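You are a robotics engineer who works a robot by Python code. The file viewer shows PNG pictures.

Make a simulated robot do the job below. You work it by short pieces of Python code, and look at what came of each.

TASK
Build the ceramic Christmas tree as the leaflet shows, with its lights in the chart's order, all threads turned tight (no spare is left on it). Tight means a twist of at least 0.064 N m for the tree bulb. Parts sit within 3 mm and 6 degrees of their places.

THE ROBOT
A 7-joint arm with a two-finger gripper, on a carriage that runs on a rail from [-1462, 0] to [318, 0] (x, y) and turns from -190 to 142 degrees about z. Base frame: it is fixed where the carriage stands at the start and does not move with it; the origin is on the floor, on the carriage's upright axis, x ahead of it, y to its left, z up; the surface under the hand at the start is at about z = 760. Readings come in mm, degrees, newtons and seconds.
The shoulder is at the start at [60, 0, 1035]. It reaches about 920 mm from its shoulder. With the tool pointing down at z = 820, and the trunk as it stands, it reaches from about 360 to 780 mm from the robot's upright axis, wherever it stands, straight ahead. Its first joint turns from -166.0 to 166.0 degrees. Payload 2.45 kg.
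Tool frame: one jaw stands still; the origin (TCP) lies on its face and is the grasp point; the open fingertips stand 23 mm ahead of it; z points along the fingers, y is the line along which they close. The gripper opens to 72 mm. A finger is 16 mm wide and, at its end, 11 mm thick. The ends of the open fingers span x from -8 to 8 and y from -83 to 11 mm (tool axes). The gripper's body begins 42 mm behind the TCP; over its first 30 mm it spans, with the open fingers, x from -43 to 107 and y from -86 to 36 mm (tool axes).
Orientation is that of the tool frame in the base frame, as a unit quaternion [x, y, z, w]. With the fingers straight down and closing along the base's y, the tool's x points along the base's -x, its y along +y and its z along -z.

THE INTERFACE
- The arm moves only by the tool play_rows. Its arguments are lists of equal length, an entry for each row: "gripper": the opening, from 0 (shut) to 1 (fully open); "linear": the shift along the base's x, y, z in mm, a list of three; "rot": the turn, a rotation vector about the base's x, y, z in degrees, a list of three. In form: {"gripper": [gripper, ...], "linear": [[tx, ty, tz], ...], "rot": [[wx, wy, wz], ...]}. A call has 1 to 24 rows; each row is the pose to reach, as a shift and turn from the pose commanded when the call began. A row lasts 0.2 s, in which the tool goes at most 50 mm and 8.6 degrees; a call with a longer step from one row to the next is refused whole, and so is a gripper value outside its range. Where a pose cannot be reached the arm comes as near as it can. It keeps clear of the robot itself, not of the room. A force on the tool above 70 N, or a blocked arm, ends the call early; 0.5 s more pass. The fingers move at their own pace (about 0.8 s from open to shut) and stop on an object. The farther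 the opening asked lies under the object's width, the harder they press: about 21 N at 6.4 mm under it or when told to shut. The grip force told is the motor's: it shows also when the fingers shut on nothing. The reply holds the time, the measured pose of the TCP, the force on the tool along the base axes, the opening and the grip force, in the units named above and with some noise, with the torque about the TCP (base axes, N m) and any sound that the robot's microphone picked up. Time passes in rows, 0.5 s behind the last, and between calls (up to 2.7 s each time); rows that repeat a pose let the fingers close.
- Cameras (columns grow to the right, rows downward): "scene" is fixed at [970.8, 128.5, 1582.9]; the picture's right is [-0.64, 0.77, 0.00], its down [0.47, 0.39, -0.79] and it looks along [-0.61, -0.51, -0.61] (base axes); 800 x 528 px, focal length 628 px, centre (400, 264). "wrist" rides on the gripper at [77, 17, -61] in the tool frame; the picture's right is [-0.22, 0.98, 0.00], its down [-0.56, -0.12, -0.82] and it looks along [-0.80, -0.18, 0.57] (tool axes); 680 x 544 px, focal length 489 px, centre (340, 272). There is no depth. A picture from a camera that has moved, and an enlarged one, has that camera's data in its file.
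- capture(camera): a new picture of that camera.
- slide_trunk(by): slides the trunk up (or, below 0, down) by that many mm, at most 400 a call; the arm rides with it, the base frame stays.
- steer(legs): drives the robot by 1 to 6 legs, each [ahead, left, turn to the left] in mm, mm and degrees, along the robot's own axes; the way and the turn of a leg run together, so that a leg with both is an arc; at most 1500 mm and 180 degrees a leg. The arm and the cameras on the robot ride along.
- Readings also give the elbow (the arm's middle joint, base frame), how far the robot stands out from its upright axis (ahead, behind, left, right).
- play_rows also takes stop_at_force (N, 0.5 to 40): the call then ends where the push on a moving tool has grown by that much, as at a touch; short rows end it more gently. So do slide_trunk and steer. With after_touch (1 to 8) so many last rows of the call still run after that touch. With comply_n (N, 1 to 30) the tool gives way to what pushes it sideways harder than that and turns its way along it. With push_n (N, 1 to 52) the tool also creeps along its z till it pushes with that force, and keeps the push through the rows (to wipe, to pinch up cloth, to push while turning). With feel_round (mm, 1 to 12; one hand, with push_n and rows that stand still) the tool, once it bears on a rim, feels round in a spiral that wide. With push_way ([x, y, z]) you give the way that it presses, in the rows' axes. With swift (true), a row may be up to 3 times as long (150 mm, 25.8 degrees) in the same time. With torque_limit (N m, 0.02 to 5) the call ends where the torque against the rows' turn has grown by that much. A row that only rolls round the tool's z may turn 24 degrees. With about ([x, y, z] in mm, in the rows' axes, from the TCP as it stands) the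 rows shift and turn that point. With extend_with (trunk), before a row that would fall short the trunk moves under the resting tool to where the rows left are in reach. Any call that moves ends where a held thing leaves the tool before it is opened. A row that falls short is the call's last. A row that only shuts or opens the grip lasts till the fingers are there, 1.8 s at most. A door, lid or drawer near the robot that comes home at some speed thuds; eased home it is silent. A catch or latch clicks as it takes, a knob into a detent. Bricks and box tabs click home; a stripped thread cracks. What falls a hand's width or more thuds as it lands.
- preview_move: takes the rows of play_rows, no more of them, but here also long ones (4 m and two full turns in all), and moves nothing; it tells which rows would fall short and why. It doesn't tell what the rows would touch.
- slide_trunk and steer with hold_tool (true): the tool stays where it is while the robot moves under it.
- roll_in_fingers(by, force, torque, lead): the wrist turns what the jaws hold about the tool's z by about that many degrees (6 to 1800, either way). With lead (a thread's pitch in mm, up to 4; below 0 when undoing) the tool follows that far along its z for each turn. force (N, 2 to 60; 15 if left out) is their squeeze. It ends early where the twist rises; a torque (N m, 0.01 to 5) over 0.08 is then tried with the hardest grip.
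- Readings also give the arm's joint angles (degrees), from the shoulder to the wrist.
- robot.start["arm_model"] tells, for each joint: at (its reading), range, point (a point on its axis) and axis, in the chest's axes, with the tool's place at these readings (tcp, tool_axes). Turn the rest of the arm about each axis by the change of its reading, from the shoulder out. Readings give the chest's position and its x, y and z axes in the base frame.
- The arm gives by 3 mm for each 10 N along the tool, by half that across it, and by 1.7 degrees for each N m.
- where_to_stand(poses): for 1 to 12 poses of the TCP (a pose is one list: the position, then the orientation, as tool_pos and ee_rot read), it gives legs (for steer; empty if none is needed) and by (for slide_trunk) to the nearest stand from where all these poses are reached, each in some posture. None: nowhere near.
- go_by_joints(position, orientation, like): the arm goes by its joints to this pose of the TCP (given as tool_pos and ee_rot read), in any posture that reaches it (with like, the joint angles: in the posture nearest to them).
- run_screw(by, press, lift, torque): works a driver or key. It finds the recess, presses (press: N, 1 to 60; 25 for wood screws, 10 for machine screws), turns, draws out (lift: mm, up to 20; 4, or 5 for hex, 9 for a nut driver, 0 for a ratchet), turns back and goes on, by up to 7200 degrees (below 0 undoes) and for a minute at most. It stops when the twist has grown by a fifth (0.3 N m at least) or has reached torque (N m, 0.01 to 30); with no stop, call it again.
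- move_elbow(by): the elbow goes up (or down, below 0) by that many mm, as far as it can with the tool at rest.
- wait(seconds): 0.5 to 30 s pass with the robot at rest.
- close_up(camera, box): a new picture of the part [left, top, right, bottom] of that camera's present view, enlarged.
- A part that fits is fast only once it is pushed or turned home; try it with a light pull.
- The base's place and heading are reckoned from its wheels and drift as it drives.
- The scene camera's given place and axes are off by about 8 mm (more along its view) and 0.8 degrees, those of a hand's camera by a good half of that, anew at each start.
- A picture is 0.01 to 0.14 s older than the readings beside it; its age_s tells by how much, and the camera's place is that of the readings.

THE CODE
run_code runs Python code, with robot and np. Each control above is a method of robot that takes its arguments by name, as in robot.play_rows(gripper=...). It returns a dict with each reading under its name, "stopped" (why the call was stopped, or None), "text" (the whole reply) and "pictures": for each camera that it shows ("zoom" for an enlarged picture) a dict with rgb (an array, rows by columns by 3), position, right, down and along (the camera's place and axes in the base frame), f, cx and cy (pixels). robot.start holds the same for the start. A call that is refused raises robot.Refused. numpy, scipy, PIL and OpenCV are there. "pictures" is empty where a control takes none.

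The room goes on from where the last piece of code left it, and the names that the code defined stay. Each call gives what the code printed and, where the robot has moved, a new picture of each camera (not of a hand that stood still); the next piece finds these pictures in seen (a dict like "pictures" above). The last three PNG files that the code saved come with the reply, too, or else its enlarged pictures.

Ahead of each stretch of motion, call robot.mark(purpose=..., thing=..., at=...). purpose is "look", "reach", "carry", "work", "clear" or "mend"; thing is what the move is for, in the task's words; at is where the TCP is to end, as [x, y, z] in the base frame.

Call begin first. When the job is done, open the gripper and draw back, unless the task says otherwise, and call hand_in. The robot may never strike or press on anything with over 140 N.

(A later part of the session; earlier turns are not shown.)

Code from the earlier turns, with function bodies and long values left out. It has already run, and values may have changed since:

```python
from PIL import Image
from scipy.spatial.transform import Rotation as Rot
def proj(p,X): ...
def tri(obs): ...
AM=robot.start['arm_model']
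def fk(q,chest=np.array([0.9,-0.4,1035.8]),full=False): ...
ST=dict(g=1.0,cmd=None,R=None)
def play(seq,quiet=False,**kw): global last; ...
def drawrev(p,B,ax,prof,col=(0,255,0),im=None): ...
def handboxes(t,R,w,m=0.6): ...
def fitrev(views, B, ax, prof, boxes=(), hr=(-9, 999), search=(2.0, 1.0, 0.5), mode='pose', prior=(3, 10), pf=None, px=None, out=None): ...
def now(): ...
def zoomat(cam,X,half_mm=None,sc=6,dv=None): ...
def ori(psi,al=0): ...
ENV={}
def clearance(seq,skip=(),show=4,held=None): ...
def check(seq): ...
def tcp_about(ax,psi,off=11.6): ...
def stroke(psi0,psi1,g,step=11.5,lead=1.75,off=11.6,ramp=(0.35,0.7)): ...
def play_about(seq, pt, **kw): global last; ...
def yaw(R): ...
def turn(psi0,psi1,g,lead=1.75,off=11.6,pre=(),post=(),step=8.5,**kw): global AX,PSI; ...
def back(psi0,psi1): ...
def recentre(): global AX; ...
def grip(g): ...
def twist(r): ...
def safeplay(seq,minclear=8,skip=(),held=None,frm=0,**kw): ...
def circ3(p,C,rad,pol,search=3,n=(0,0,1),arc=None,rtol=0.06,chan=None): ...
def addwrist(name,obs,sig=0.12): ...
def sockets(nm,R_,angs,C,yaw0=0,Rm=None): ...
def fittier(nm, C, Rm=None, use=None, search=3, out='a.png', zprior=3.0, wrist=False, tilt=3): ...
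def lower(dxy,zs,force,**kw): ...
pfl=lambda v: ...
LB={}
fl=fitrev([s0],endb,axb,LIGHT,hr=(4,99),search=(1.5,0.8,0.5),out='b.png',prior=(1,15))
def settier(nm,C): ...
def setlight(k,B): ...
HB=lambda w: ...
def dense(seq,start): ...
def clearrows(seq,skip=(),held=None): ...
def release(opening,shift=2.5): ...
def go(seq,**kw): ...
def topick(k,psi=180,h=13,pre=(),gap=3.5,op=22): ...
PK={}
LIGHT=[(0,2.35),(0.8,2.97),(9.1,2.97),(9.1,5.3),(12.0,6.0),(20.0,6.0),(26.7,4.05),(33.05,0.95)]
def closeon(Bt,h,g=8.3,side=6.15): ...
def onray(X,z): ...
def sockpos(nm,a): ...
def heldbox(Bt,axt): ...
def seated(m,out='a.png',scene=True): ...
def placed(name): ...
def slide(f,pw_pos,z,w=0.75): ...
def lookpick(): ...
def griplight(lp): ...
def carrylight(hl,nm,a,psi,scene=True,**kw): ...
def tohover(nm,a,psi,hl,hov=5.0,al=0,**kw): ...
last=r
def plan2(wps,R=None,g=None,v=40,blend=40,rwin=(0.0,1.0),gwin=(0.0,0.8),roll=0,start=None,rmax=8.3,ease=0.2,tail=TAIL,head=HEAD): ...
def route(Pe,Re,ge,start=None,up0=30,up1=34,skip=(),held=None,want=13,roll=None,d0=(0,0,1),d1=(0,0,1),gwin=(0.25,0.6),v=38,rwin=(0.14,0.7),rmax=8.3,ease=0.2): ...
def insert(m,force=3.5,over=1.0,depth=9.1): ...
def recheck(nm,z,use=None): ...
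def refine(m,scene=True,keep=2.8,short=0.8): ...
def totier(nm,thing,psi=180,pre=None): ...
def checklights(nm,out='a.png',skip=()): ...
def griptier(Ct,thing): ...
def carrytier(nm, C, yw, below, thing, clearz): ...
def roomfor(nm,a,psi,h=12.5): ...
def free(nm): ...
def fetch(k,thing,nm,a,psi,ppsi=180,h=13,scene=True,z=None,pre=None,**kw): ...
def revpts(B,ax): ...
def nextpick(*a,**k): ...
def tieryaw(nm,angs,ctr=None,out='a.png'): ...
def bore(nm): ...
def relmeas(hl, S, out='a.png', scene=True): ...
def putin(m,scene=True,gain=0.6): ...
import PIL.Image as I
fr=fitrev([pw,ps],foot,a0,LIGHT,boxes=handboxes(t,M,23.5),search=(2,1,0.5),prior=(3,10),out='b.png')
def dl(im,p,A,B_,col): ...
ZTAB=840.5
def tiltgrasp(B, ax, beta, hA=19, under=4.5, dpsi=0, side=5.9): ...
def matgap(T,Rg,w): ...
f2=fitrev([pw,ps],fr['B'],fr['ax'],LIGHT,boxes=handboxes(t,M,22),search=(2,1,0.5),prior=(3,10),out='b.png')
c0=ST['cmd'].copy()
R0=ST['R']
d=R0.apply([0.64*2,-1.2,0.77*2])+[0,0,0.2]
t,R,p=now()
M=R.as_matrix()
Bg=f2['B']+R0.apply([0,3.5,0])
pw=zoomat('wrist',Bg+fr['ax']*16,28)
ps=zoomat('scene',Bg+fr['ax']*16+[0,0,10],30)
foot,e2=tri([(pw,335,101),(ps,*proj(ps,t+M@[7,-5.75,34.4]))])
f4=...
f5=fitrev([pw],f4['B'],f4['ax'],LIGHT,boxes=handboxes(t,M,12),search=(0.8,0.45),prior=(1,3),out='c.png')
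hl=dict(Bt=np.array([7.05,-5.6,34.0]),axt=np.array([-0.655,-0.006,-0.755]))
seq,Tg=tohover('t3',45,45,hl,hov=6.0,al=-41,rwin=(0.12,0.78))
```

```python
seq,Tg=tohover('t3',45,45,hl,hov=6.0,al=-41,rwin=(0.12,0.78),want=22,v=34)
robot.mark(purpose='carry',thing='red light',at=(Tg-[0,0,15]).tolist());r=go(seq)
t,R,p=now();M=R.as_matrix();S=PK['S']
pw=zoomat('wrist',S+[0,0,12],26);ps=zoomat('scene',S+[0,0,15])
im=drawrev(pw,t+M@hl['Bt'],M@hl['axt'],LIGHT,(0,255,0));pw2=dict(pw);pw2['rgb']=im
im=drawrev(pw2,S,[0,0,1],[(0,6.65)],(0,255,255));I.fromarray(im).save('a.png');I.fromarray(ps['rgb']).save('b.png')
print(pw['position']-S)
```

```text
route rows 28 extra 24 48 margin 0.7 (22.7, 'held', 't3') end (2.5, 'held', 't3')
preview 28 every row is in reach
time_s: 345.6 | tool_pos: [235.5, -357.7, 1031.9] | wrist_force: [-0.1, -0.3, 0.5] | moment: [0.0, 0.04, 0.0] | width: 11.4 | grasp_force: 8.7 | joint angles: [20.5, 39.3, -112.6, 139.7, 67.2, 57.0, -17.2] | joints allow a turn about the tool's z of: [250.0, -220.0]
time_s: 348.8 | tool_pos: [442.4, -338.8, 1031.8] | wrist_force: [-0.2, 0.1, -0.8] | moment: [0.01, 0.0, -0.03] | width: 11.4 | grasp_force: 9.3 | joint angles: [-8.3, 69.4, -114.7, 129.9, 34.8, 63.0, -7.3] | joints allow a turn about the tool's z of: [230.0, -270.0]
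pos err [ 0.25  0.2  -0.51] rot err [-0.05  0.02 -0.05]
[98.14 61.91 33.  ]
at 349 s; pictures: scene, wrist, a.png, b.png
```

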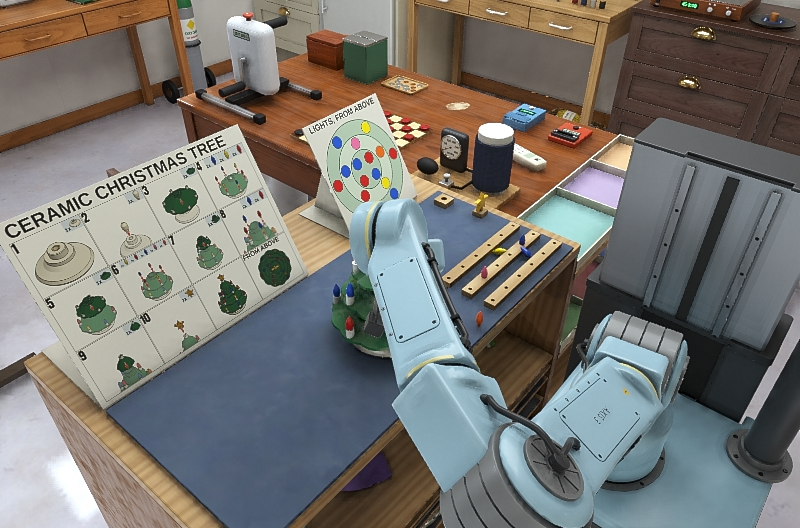

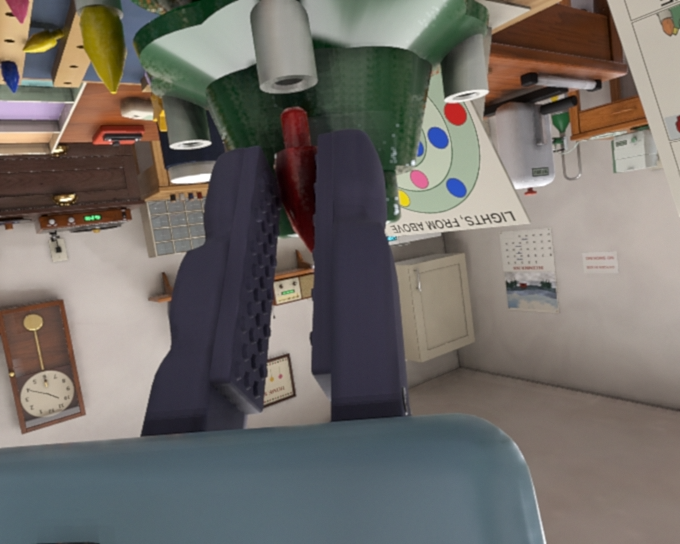

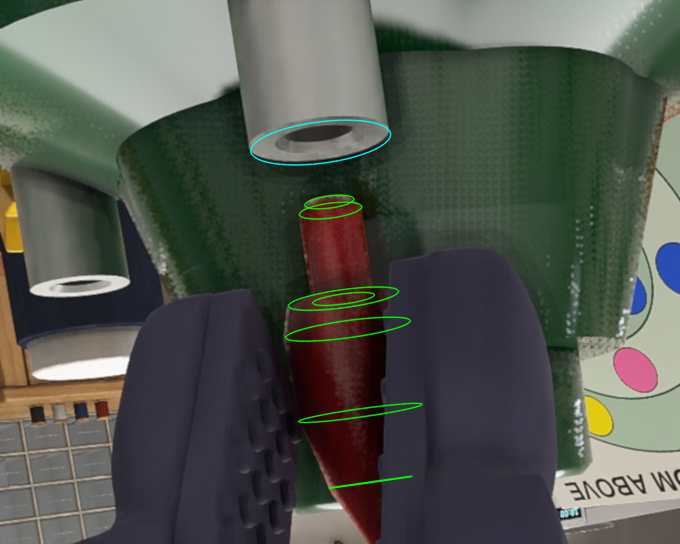

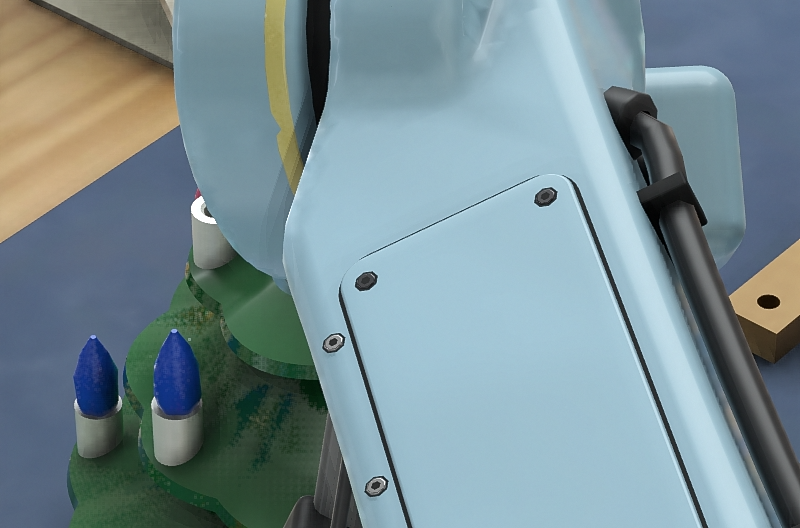

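```python
print(last['elbow'] if 'elbow' in last else last.keys())
def sockviews(angs,nm='t3'):
    t,R,p=now();M=R.as_matrix();bx=handboxes(t,M,last['width']+0.4);out={};ims=[]
    for a in angs:
        S=sockpos(nm,a);pw=zoomat('wrist',S,13)
        f=fitrev([pw],S,[0,0,1],[(-7,6.65),(0,6.65)],boxes=bx,hr=(-6,99),mode='pos',search=(1.3,0.7,0.4),prior=(3,1),out='t.png')
        out[a]=(S,f['B'],pw['position'],f['med'],f['n']);ims.append(np.array(Image.open('t.png')));print(a,f['B']-S,round(f['med'],3),f['n'])
    Image.fromarray(np.hstack(ims)).save('a.png');return out
sv=sockviews([45,135,315])
```

```text
[694.4, 22.1, 1124.9]
45 [-0.45 -0.16 -0.5 ] 0.002 [90]
135 [-0.41  0.09 -0.33] 0.002 [85]
315 [-0.64 -1.2  -0.52] 0.008 [91]
at 349 s; pictures: t.png, a.png
```

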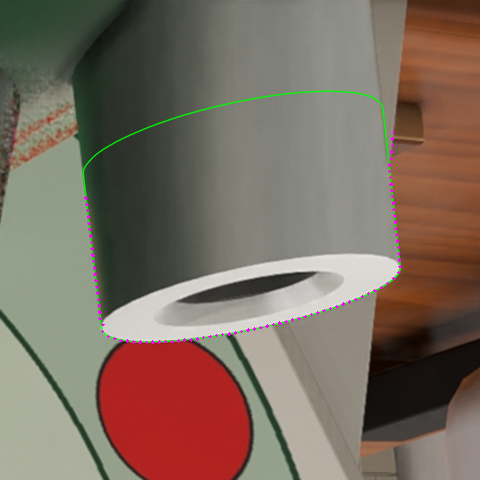

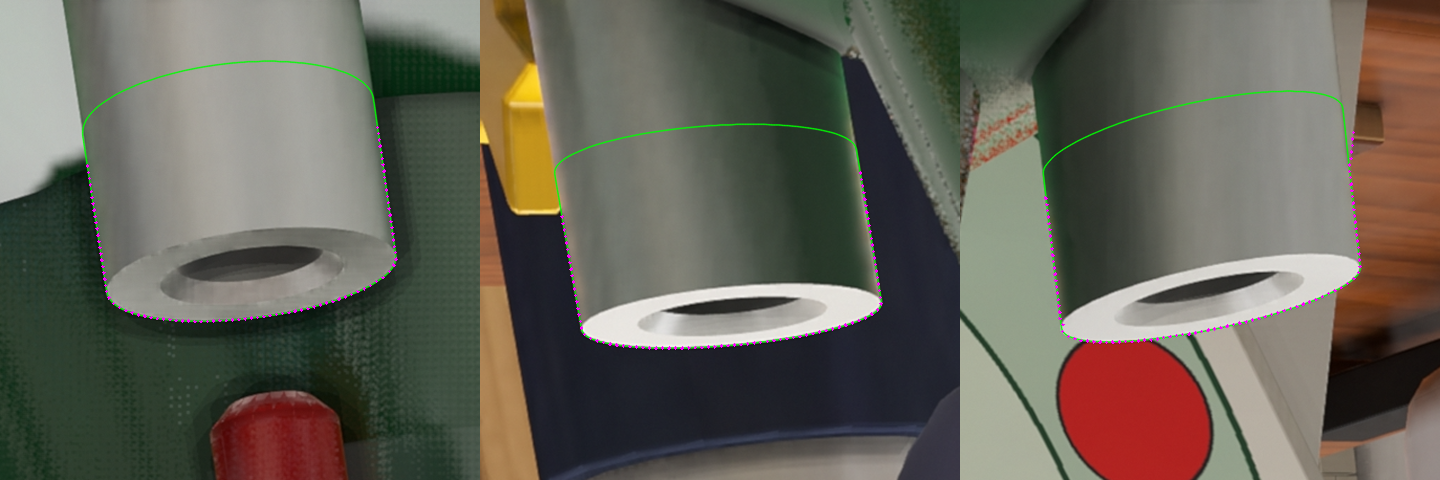

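```python
def tiltmeas(hl,a,nm='t3',others=(),out='b.png'):
    t,R,p=now();M=R.as_matrix();bx=handboxes(t,M,last['width']+0.4);S=sockpos(nm,a);ims=[]
    pw=zoomat('wrist',S+[0,0,12],24)
    fs=fitrev([pw],S,[0,0,1],[(-7,6.65),(0,6.65)],boxes=bx+[(t+M@hl['Bt'],np.eye(3),np.array([-3.5,-3.5,-0.5]),np.array([3.5,3.5,10]))],hr=(-6,99),mode='pos',search=(1.3,0.7,0.4),prior=(3,1),out='t.png');ims.append(np.array(Image.open('t.png')))
    B=t+M@hl['Bt'];f=fitrev([pw],B,M@hl['axt'],LIGHT,boxes=bx,search=(1.0,0.6,0.4),prior=(0.3,1.5),out='t.png');ims.append(np.array(Image.open('t.png')))
    u=f['B']+16*f['ax']-pw['position'];u/=np.linalg.norm(u);f['B']=f['B']-u*((f['B']-B)@u)
    Image.fromarray(np.hstack(ims)).save(out)
    f['Bt']=M.T@(f['B']-t);f['axt']=M.T@f['ax'];f['S']=S;f['d']=fs['B']-f['B'];f['okw']=fs['med']<0.05
    print('socket vs plan',fs['B']-S,round(fs['med'],3),fs['n'],'light tool',f['Bt'],'tilt',np.degrees(f['ax'][:2]),round(f['med'],3),f['n'],'d',f['d']);return f
m=tiltmeas(hl,45)
```

```text
socket vs plan [-0.09  0.07 -0.35] 0.007 [90] light tool [ 7.09 -5.71 34.  ] tilt [-0.51 -0.62] 0.038 [63] d [-0.26 -0.22 -5.83]
at 349 s; pictures: t.png, b.png
```

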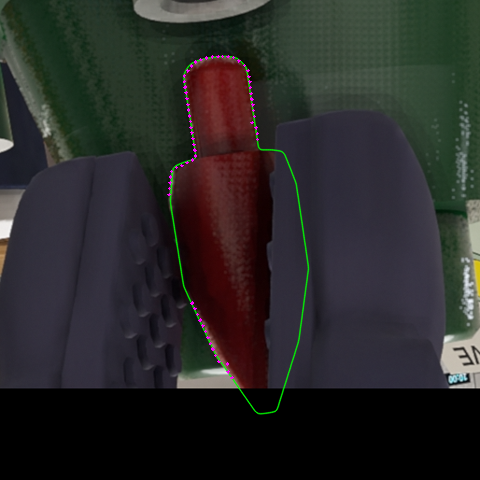

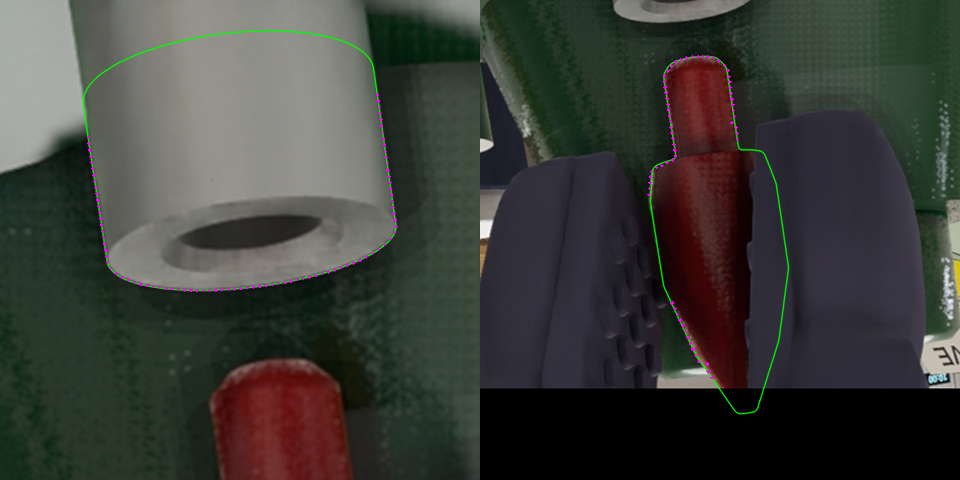

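```python
def putin2(m,gain=0.6,force=3.0):
    d=m['d'].copy();n=np.linalg.norm(d[:2]);assert n<2.0 and m['okw'] and 1.2<-d[2]<9
    mm=dict(m);d[:2]*=gain*max(0,n-0.2)/n;mm['d']=d;z0=now()[0][2]
    robot.mark(purpose='work',thing=PK['thing'],at=(ST['cmd']+d+[0,0,-9]).tolist())
    r=insert(mm,force=force,over=0.3);t,R,p=now();dz=z0-t[2];print('sank',round(dz,1),'of',round(9.1-d[2],1))
    pw=zoomat('wrist',m['S']+[0,0,6],22);I.fromarray(pw['rgb'][::-1,::-1]).save('a.png');return r
r=putin2(m)
```

```text
time_s: 350.5 | tool_pos: [442.3, -339.9, 1024.4] | wrist_force: [0.1, 0.0, -0.6] | moment: [0.04, 0.02, 0.01] | width: 11.4 | grasp_force: 9.5 | joint angles: [-8.1, 69.8, -113.8, 130.3, 35.9, 62.4, -7.2] | joints allow a turn about the tool's z of: [230.0, -270.0] | stopped in row 6: the force on the tool changed by as much as was asked; the commanded pose now lies on the row's line, as far along as the tool got
!! stopped stopped in row 6: the force on the tool changed by as much as was asked; the commanded pose now lies on the row's line, as far along as the tool got
went down 7.2
sank 6.8 of 14.9
at 351 s; pictures: scene, wrist, a.png
```

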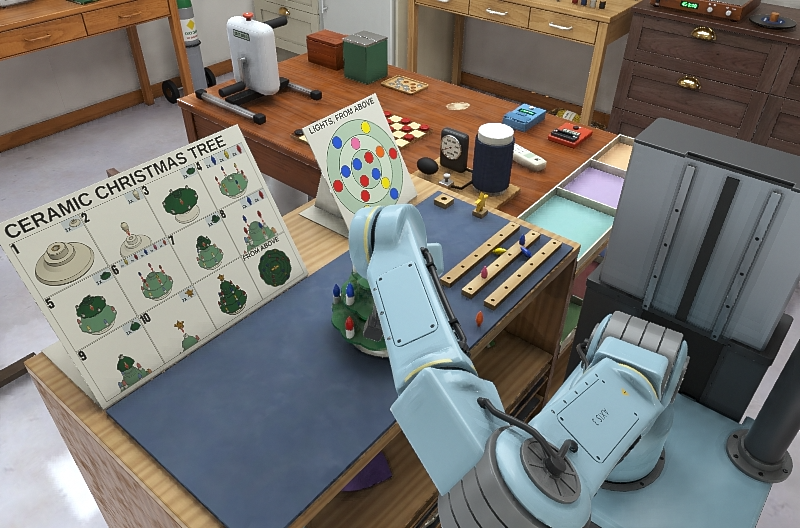

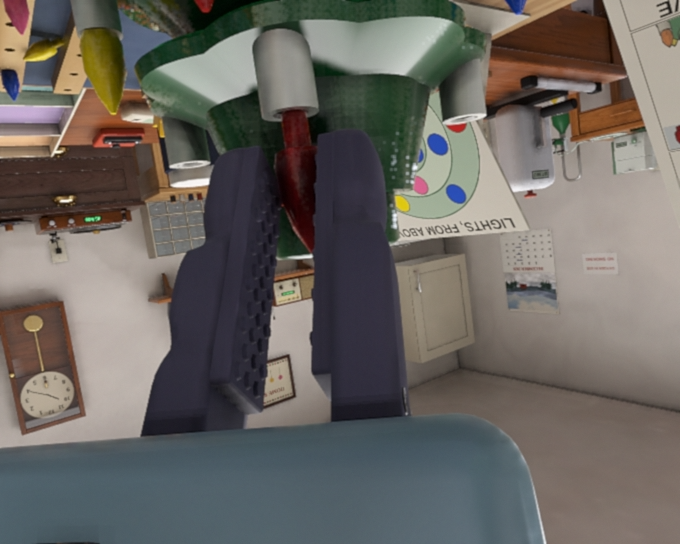

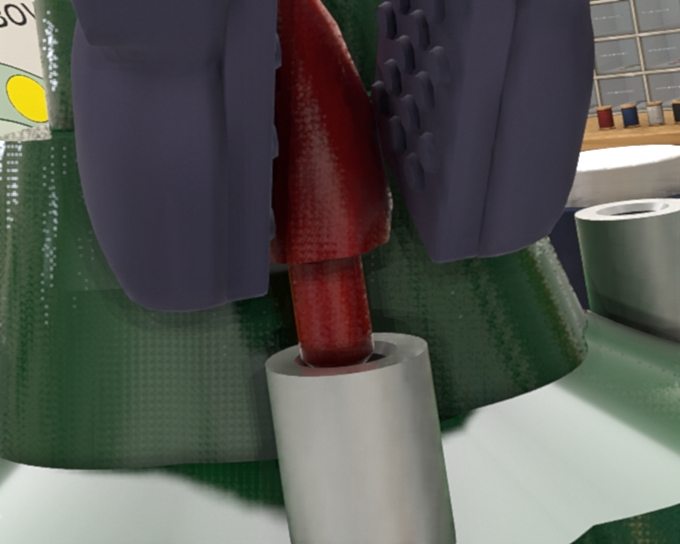

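```python
m2=tiltmeas(m,45);print(ST['cmd'],now()[0])
sv=sockviews([135,315])
```

```text
socket vs plan [-0.93 -1.17 -0.75] 0.003 [57] light tool [ 6.82 -5.66 33.76] tilt [ 0.37 -0.1 ] 0.057 [65] d [-1.14  0.05  0.25]
[ 441.85 -338.24 1023.88] [ 442.12 -339.52 1023.88]
135 [-1.14 -0.32 -0.71] 0.003 [60]
315 [-1.89 -1.96 -0.77] 0.01 [91]
at 351 s; pictures: b.png, t.png, a.png
```

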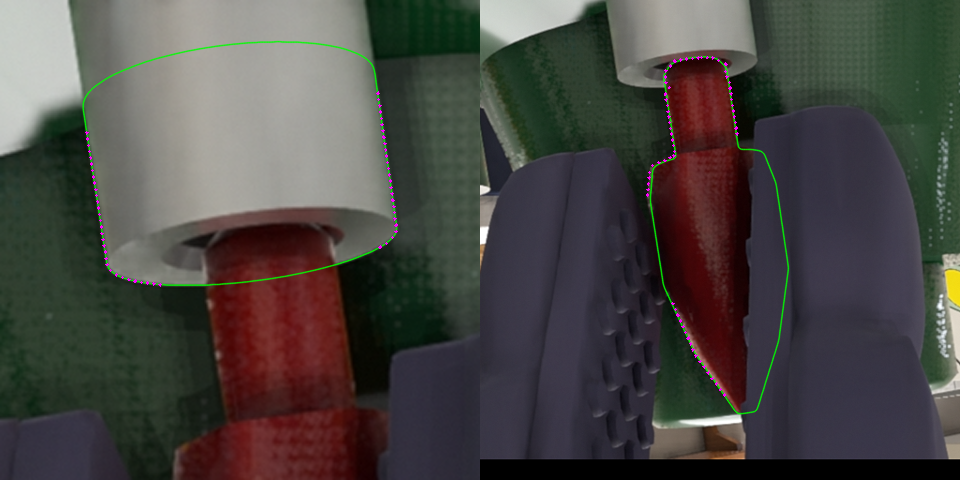

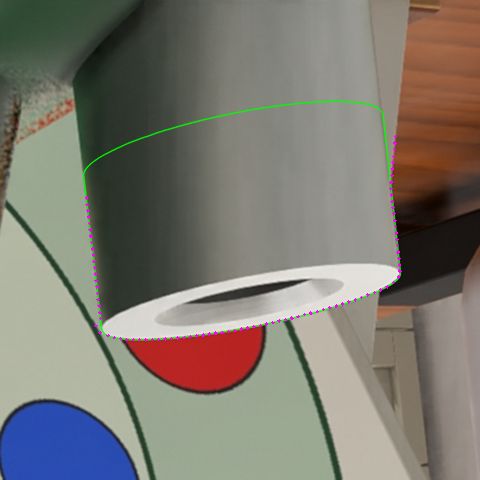

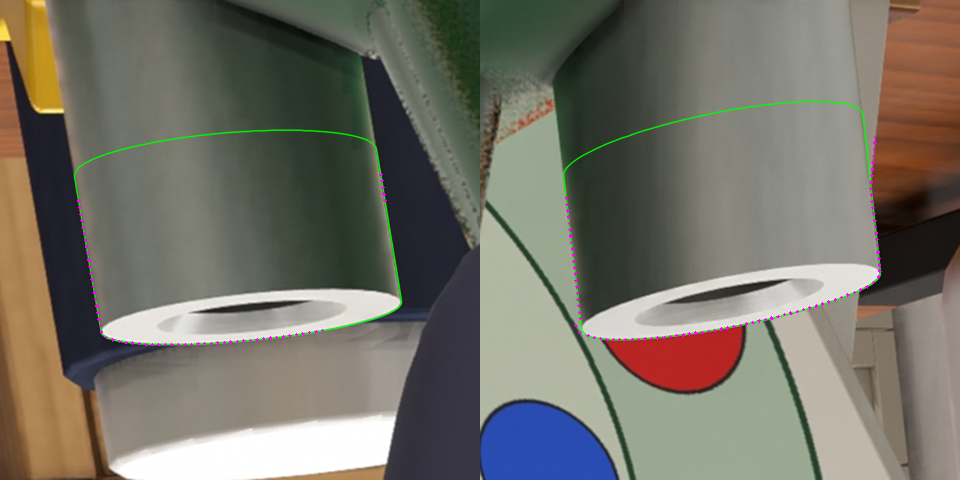

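```python
z0=now()[0][2]
robot.mark(purpose='work',thing='red light',at=(ST['cmd']+[-1,0.3,-9]).tolist())
r=lower(np.array([-0.9,0.25]),[0.0,0.5,1.5,3.0,4.7,6.3,7.5,8.4,9.2],3.0)
t,R,p=now();print('sank',z0-t[2],t)
pw=zoomat('wrist',m['S']+[0,0,6],22);I.fromarray(pw['rgb'][::-1,::-1]).save('a.png')
```

```text
time_s: 351.7 | tool_pos: [441.7, -338.5, 1023.7] | wrist_force: [0.0, 0.5, 0.1] | moment: [-0.01, -0.02, 0.02] | width: 11.4 | grasp_force: 9.2 | joint angles: [-8.1, 69.7, -113.8, 130.5, 36.1, 62.1, -7.4] | joints allow a turn about the tool's z of: [230.0, -270.0] | stopped in row 3: the force on the tool changed by as much as was asked; the commanded pose now lies on the row's line, as far along as the tool got
!! stopped stopped in row 3: the force on the tool changed by as much as was asked; the commanded pose now lies on the row's line, as far along as the tool got
went down 0.4
sank 0.36921472904521124 [ 441.13 -338.65 1023.51]
at 352 s; pictures: scene, wrist, a.png
```

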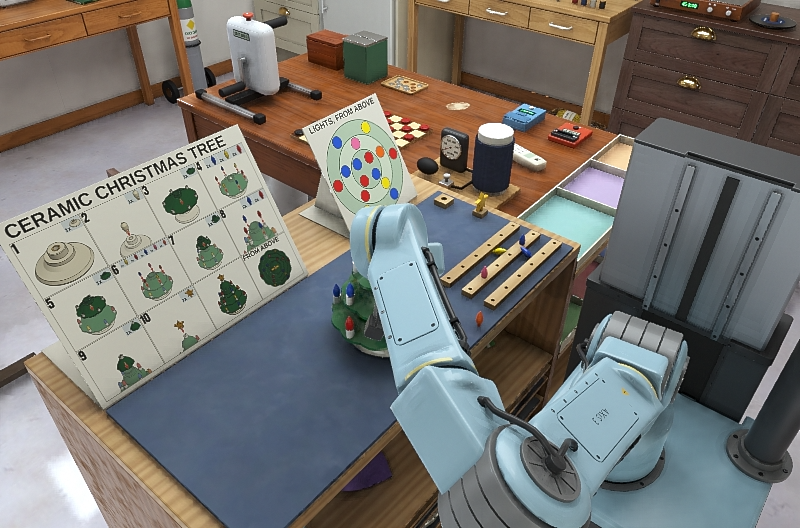

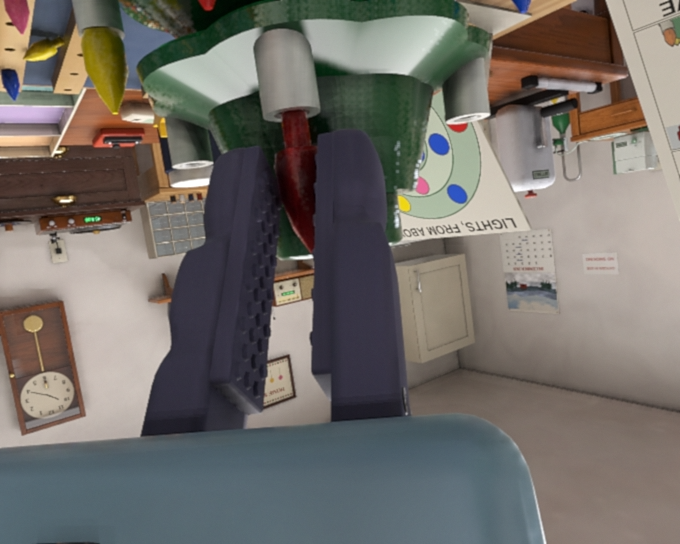

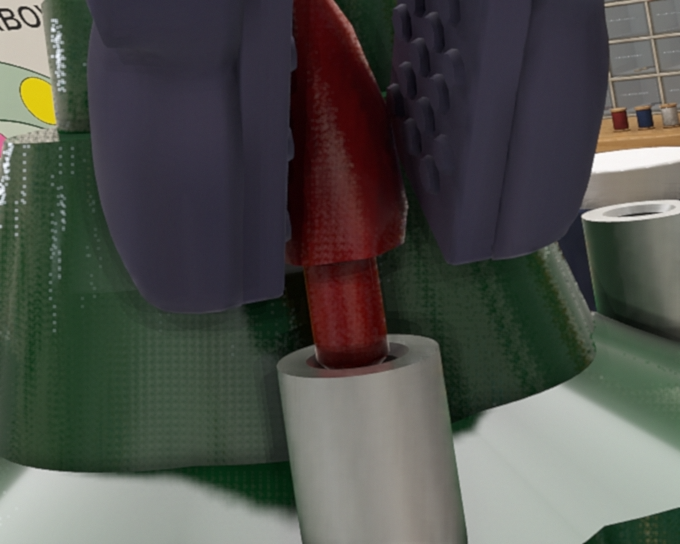

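```python
print(r['text'])
m3=tiltmeas(m,45);m3=tiltmeas(m,45);print(ST['cmd'],now()[0])
pw=zoomat('wrist',m['S']+[0,0,1],9);I.fromarray(pw['rgb'][::-1,::-1]).save('a.png')
```

```text
time_s: 351.7
tool_pos: [441.7, -338.5, 1023.7]
ee_rot: [0.865, 0.359, -0.325, 0.132]
wrist_force: [0.0, 0.5, 0.1]
moment: [-0.01, -0.02, 0.02]
width: 11.4
grasp_force: 9.2
joint angles: [-8.1, 69.7, -113.8, 130.5, 36.1, 62.1, -7.4]
elbow: [694.8, 19.9, 1124.9]
joints allow a turn about the tool's z of: [230.0, -270.0]
trunk travel left (down, up): [-449.0, 141.0]
robot x, y, heading: [259.7, -1.3, 0.2]
stands out: [521.0, 1931.0, 219.0, 362.0]
chest position: [259.0, 0.8, 966.2]
chest axes: [[1.0, 0.0031, 0.0], [-0.0031, 1.0, 0.0], [0.0, 0.0, 1.0]]
stopped in row 3: the force on the tool changed by as much as was asked; the commanded pose now lies on the row's line, as far along as the tool got
socket vs plan [-1.28 -0.31 -0.94] 0.004 [57] light tool [ 6.78 -5.66 33.72] tilt [-0.51 -0.67] 0.051 [65] d [-0.52  0.08  0.37]
socket vs plan [-1.28 -0.31 -0.94] 0.005 [57] light tool [ 6.78 -5.64 33.73] tilt [-0.29 -0.47] 0.047 [65] d [-0.52  0.09  0.38]
[ 440.95 -337.99 1023.51] [ 441.13 -338.65 1023.51]
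at 352 s; pictures: t.png, b.png, a.png
```

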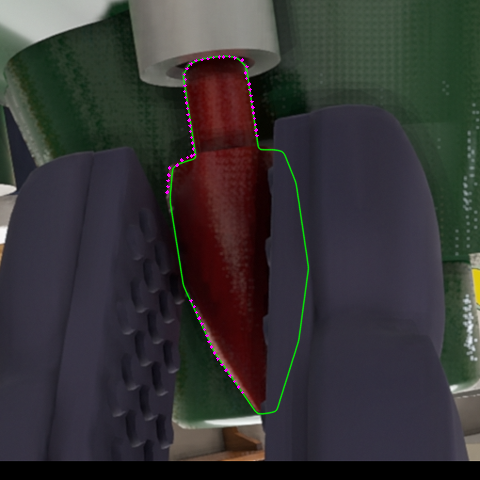

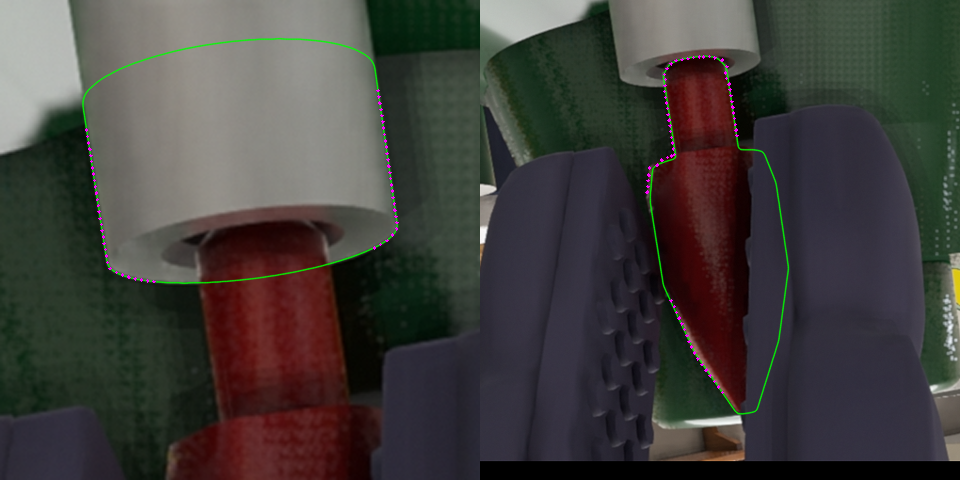

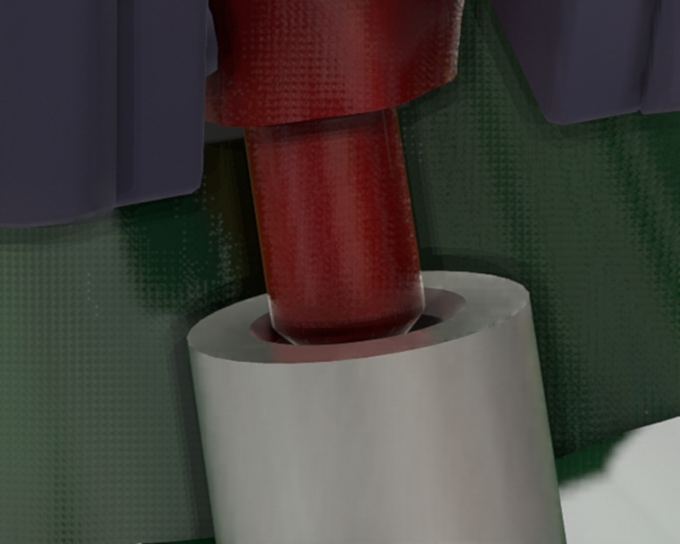

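```python
c0=ST['cmd'].copy();R0=ST['R'];g=ST['g'];z0=now()[0][2];dd=np.array([-0.2,0.15,0])
robot.mark(purpose='work',thing='red light',at=(c0+[0,0,-8.5]).tolist())
r=play([(c0+dd+[0,0,-z],R0,g) for z in(0.7,1.4,1.4,1.4,1.4)])
t,R,p=now();print('sank',z0-t[2],t)
m3=tiltmeas(m3,45)
pw=zoomat('wrist',m['S']+[0,0,1],9);I.fromarray(pw['rgb'][::-1,::-1]).save('a.png')
```

```text
time_s: 352.7 | tool_pos: [441.9, -338.3, 1023.4] | wrist_force: [0.0, 0.1, 1.6] | mean force: [0.26, 0.5, 2.1] | moment: [0.01, 0.04, -0.05] | width: 11.4 | grasp_force: 8.8 | joint angles: [-8.1, 69.7, -113.8, 130.6, 36.1, 62.0, -7.4] | joints allow a turn about the tool's z of: [230.0, -270.0]
sank 0.2804452808242104 [ 441.01 -338.41 1023.23]
socket vs plan [-1.6  -0.18 -0.89] 0.004 [57] light tool [ 6.54 -5.71 33.48] tilt [-0.87 -1.45] 0.054 [61] d [-0.63 -0.07  0.35]
at 353 s; pictures: scene, wrist, t.png, b.png, a.png
```

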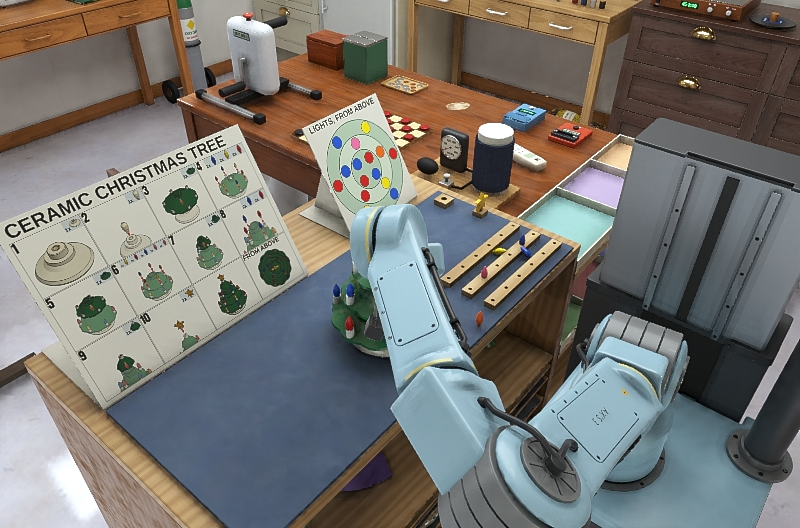

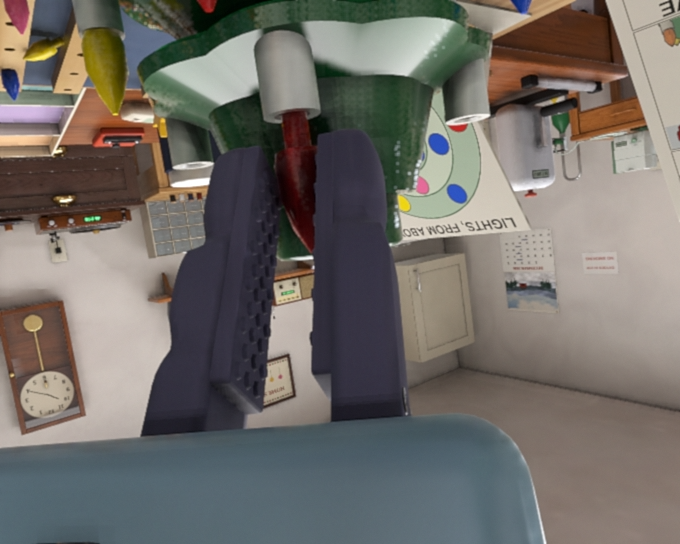

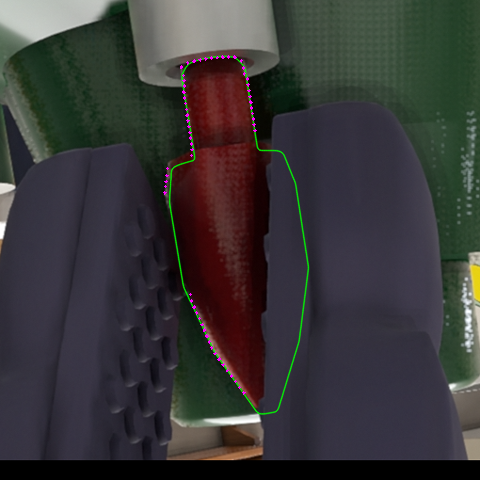

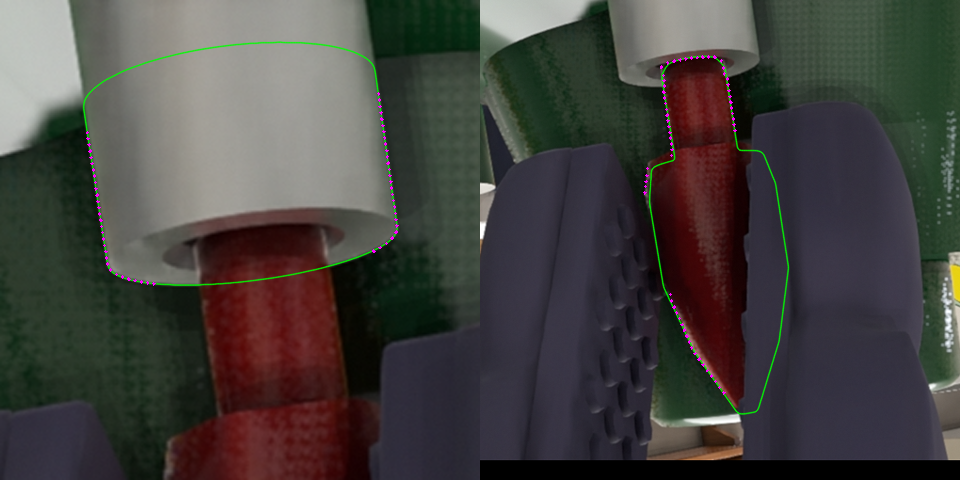

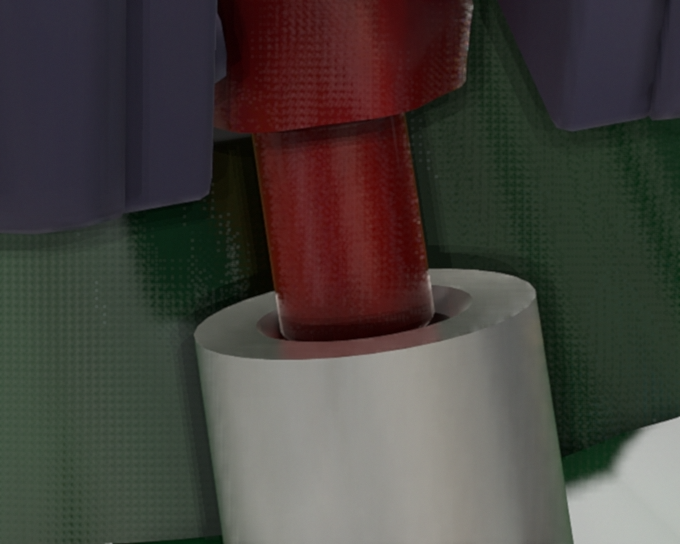

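```python
z0=now()[0][2]
robot.mark(purpose='work',thing='red light',at=(ST['cmd']+[0.5,0.8,-7.5]).tolist())
r=lower(np.array([0.5,0.75]),[-0.3,0.3,1.2,2.6,4.2,5.6,6.6,7.4],4.0)
t,R,p=now();print('sank',z0-t[2],t)
pw=zoomat('wrist',m['S']+[0,0,6],22);I.fromarray(pw['rgb'][::-1,::-1]).save('a.png')
```

```text
time_s: 354.7 | tool_pos: [440.3, -337.2, 1016.9] | wrist_force: [0.0, 0.0, -0.2] | moment: [-0.03, 0.02, 0.03] | width: 11.4 | grasp_force: 9.2 | joint angles: [-8.3, 70.2, -113.1, 131.4, 37.3, 61.3, -7.4] | joints allow a turn about the tool's z of: [230.0, -270.0]
went down 7.4
sank 6.930891910438845 [ 440.58 -337.51 1016.29]
at 355 s; pictures: scene, wrist, a.png
```

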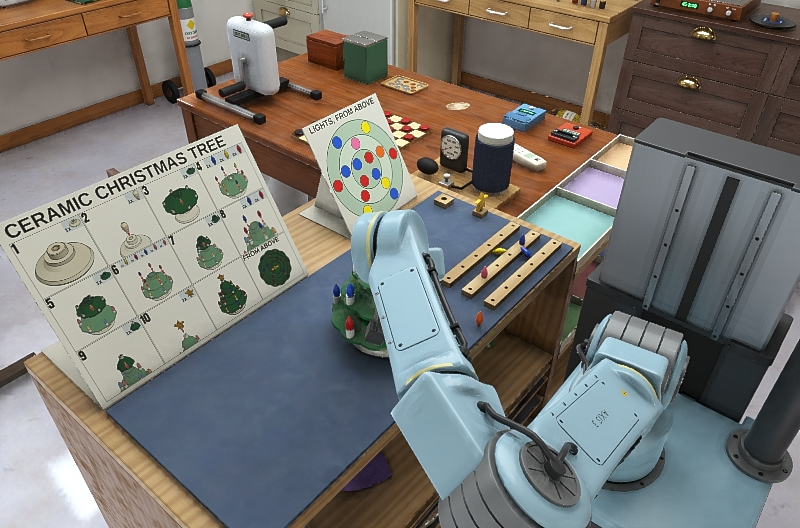

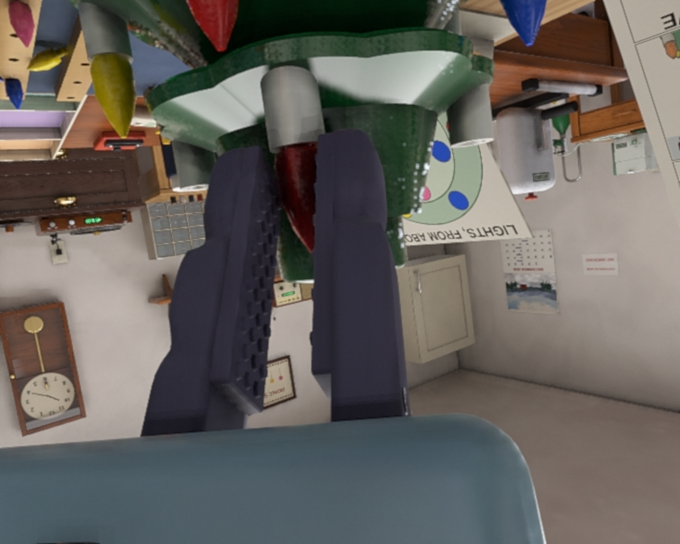

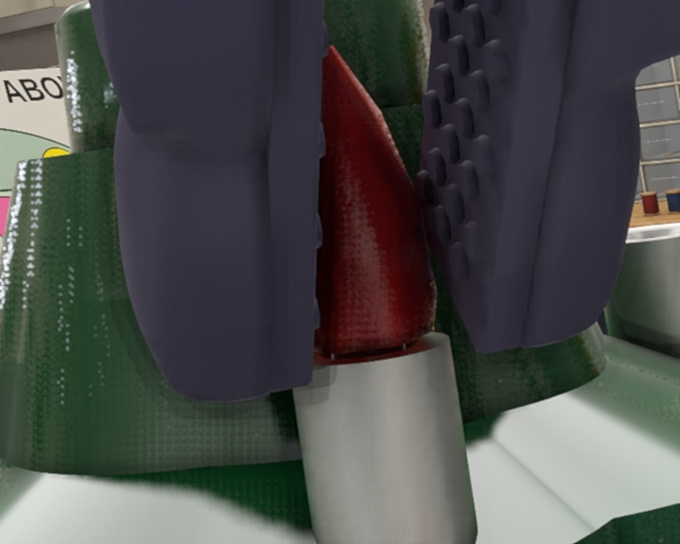

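```python
z0=now()[0][2]
robot.mark(purpose='work',thing='red light',at=(ST['cmd']+[0,0,-1.3]).tolist())
r=lower(np.zeros(2),[0.7,1.3],3.5)
t,R,p=now();print('sank',z0-t[2],t)
pw=zoomat('wrist',m['S']+[0,0,6],22);I.fromarray(pw['rgb'][::-1,::-1]).save('a.png')
placed('red light')
print(ENV['lean'].min(0),ENV['lean'].max(0),fl['B'],fl['ax'])
for psi in(15,25,35,45,55):
    Rg=ori(psi);Tg=LB['blue22']-Rg.apply([0,-5.9-4.5,23+13]);print(psi,clearrows([(Tg,Rg,24/72)],skip=('blue22','racks')))
```

```text
time_s: 355.2 | tool_pos: [440.6, -338.4, 1015.9] | wrist_force: [-0.1, 0.2, 0.7] | moment: [-0.03, 0.0, 0.0] | width: 11.4 | grasp_force: 9.4 | joint angles: [-8.3, 70.2, -113.0, 131.5, 37.5, 61.2, -7.4] | joints allow a turn about the tool's z of: [230.0, -270.0]
went down 1.3
sank 0.4930095036647799 [ 440.9  -337.62 1015.8 ]
[  54.4 -316.8  849. ] [  67.27 -285.13  865.83] [  64.25 -286.37  852.66] [-0.12 -0.91  0.4 ]
15 [(8.0, 'moving', 'lean')]
25 [(10.3, 'moving', 'lean')]
35 [(9.9, 'fixed', 'lean')]
45 [(7.6, 'fixed', 'lean')]
55 [(5.4, 'fixed', 'lean')]
at 355 s; pictures: scene, wrist, a.png
```

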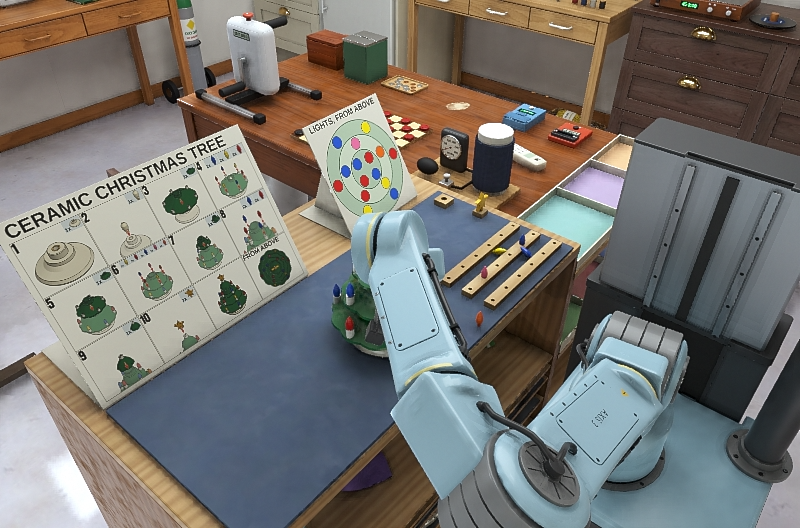

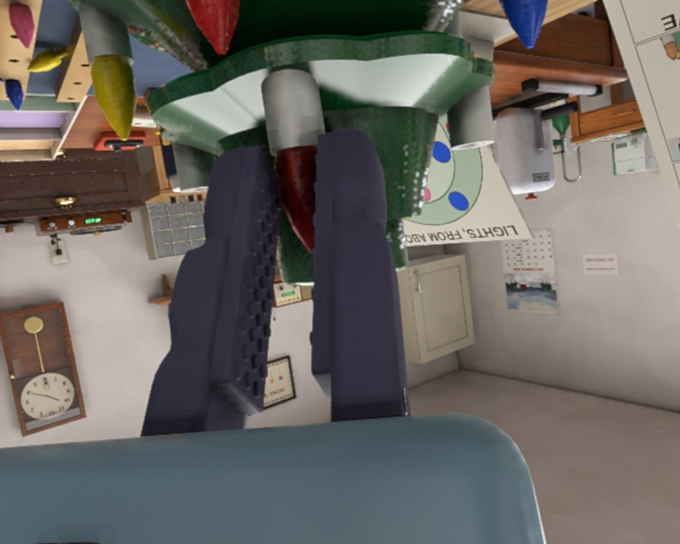

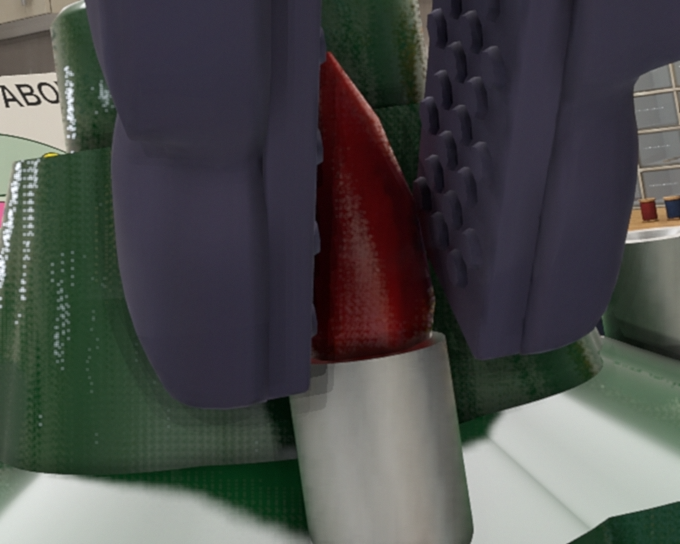

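```python
def simarm(seq,q,W=np.ones(7),k=0.0,qref=np.zeros(7),start=None):
    ch=np.array(last['chest position']);out=[];q=np.array(q,float)
    for P,Rr,g in dense(seq,start or (ST['cmd'],ST['R'],ST['g'])):
        for it in range(2):
            X,O=fk(q,ch);e=np.r_[P-X,(Rr*Rot.from_matrix(O).inv()).as_rotvec()*200]
            J=np.zeros((6,7))
            for i in range(7):
                dq=q.copy();dq[i]+=0.01;X2,O2=fk(dq,ch);J[:,i]=np.r_[X2-X,Rot.from_matrix(O2@O.T).as_rotvec()*200]/0.01
            Ji=(W[:,None]*J.T)@np.linalg.inv(J@(W[:,None]*J.T)+1e-4*np.eye(6));q=q+Ji@e+(np.eye(7)-Ji@J)@(k*(qref-q))
        out.append(q.copy())
    return np.array(out)
T0,Rg0,_,_=tiltgrasp(f2['B'],f2['ax'],50,hA=19,dpsi=-4,under=4.7)
st0=(np.array([-62.4,-392.2,862.7]),Rg0,8.3/72);q0=[115.7,55.9,-50.7,104.4,60.7,105.6,3.0]
for k in(0,0.01,0.03):
    Q=simarm(seq,q0,k=k,start=st0);print(k,Q[len(Q)//2].round(0),Q[-1].round(0))
print(AM['at'],AM['point'])
pre=release(21,2.8);Rg=ori(30);Tg=LB['blue22']-Rg.apply([0,-5.9-4.5,23+13])
sq=pre+route(Tg,Rg,24/72,start=pre[-1],up0=30,up1=36,d0=np.array([0.3,0.3,0.9]),want=16)
for k in(0,0.01):
    Q=simarm(sq,last['joint angles'],k=k)
    for q in Q[::8].tolist()+[Q[-1].tolist()]:
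        X,O,pts=fk(q,np.array(last['chest position']),True);print(k,np.round(q),X.round(0),'elbow',pts[3].round(0),'wrist',pts[5].round(0))
```

```text
0 [  28.   33. -106.  139.   70.   56.  -16.] [  -9.   68. -114.  130.   34.   62.   -6.]
0.01 [ 70.  -3. -39. 139.  33.   9.  42.] [ 67.   5.  17. 130. -72.  66. 102.]
0.03 [ 72.  -3. -37. 139.  34.   9.  42.] [ 40.   5. -12. 130. -69.  63. 101.]
[16.43, -27.16, -94.65, 103.03, -54.91, 91.01, -131.47] [[60.0, 0.0, -168.4], [60.0, 0.0, 0.0], [6.7, 15.7, 108.3], [-131.1, 16.6, 359.7], [-175.7, -84.2, 368.0], [-229.3, -291.5, 315.9], [-229.4, -291.6, 245.9]]
route rows 22 extra 48 24 margin 0.2 (1.5, 'fixed', 't3_45') end (3.8, 'fixed', 'racks')
0 [  -9.   70. -113.  132.   38.   61.   -7.] [ 441. -337. 1013.] elbow [ 698.   22. 1116.] wrist [ 526. -254. 1150.]
0 [  -9.   65. -119.  126.   27.   68.   -7.] [ 436. -332. 1069.] elbow [ 679.   25. 1156.] wrist [ 516. -253. 1211.]
0 [  -3.   56. -118.  131.   30.   63.  -14.] [ 366. -330. 1058.] elbow [ 645.  -13. 1211.] wrist [ 434. -263. 1212.]
0 [   7.   45. -114.  134.   32.   57.  -20.] [ 294. -331. 1033.] elbow [ 590.  -67. 1263.] wrist [ 349. -277. 1197.]
0 [  23.   36. -104.  133.   32.   54.  -26.] [ 223. -331. 1008.] elbow [ 515. -124. 1301.] wrist [ 262. -292. 1181.]
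0 [ 47.  31. -89. 129.  29.  55. -31.] [ 152. -331.  983.] elbow [ 435. -180. 1312.] wrist [ 176. -308. 1161.]
0 [ 70.  35. -75. 121.  27.  62. -38.] [  81. -331.  958.] elbow [ 365. -238. 1294.] wrist [  90. -322. 1139.]
0 [ 82.  42. -66. 118.  32.  63. -43.] [  49. -332.  906.] elbow [ 323. -282. 1260.] wrist [  49. -332. 1088.]
0 [ 84.  43. -64. 119.  35.  61. -44.] [  49. -332.  887.] elbow [ 317. -292. 1250.] wrist [  49. -332. 1068.]
0.01 [  -9.   70. -112.  132.   37.   60.   -6.] [ 441. -337. 1013.] elbow [ 695.   24. 1121.] wrist [ 526. -254. 1150.]
0.01 [ -13.   58. -115.  126.   22.   61.    3.] [ 436. -332. 1069.] elbow [ 655.   42. 1193.] wrist [ 516. -253. 1211.]
0.01 [ -10.   45. -114.  131.   20.   51.    4.] [ 366. -330. 1058.] elbow [ 595.   16. 1266.] wrist [ 434. -263. 1212.]
0.01 [  -2.   31. -110.  134.   17.   44.    4.] [ 294. -331. 1033.] elbow [ 520.  -27. 1320.] wrist [ 349. -277. 1197.]
0.01 [ 16.  19. -99. 133.  11.  40.   4.] [ 223. -331. 1008.] elbow [ 431.  -71. 1351.] wrist [ 262. -292. 1181.]
0.01 [ 54.  17. -71. 129.  11.  43.  -5.] [ 152. -331.  983.] elbow [ 365. -123. 1352.] wrist [ 176. -308. 1161.]
0.01 [ 81.  24. -56. 121.  15.  52. -19.] [  81. -331.  958.] elbow [ 318. -186. 1328.] wrist [  90. -322. 1139.]
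0.01 [ 94.  31. -47. 118.  20.  51. -24.] [  49. -332.  906.] elbow [ 277. -230. 1299.] wrist [  49. -332. 1088.]
0.01 [ 96.  33. -43. 119.  22.  48. -24.] [  49. -332.  887.] elbow [ 267. -237. 1293.] wrist [  49. -332. 1068.]
at 355 s; pictures: none, as the robot has not moved
```

```python
robot.mark(purpose='reach',thing='blue light',at=Tg.tolist());r=go(sq)
PK.update(k='blue22',h=13,psi=30,thing='blue light')
lp=lookpick()
ps=zoomat('scene',np.array([393,-377,990.]),60);I.fromarray(ps['rgb']).save('a.png')
pw=zoomat('wrist',np.array([55,-312,862.]),35);I.fromarray(pw['rgb']).save('c.png')
```

```text
preview 24 every row is in reach
time_s: 360.5 | tool_pos: [49.2, -332.2, 888.7] | wrist_force: [-0.5, 0.0, -0.2] | moment: [0.03, 0.04, 0.01] | width: 23.8 | grasp_force: 0.0 | joint angles: [83.4, 43.9, -65.2, 119.1, 35.7, 62.0, -45.6] | joints allow a turn about the tool's z of: [290.0, -200.0]
pos err [-0.4  -0.66  1.46] rot err [-0.18 -0.19  0.28]
seen vs map [-0.05  0.32 -0.18] tool [  0.81 -11.24  37.58] med 0.057 [116]
at 360 s; pictures: scene, wrist, b.png, a.png, c.png
```

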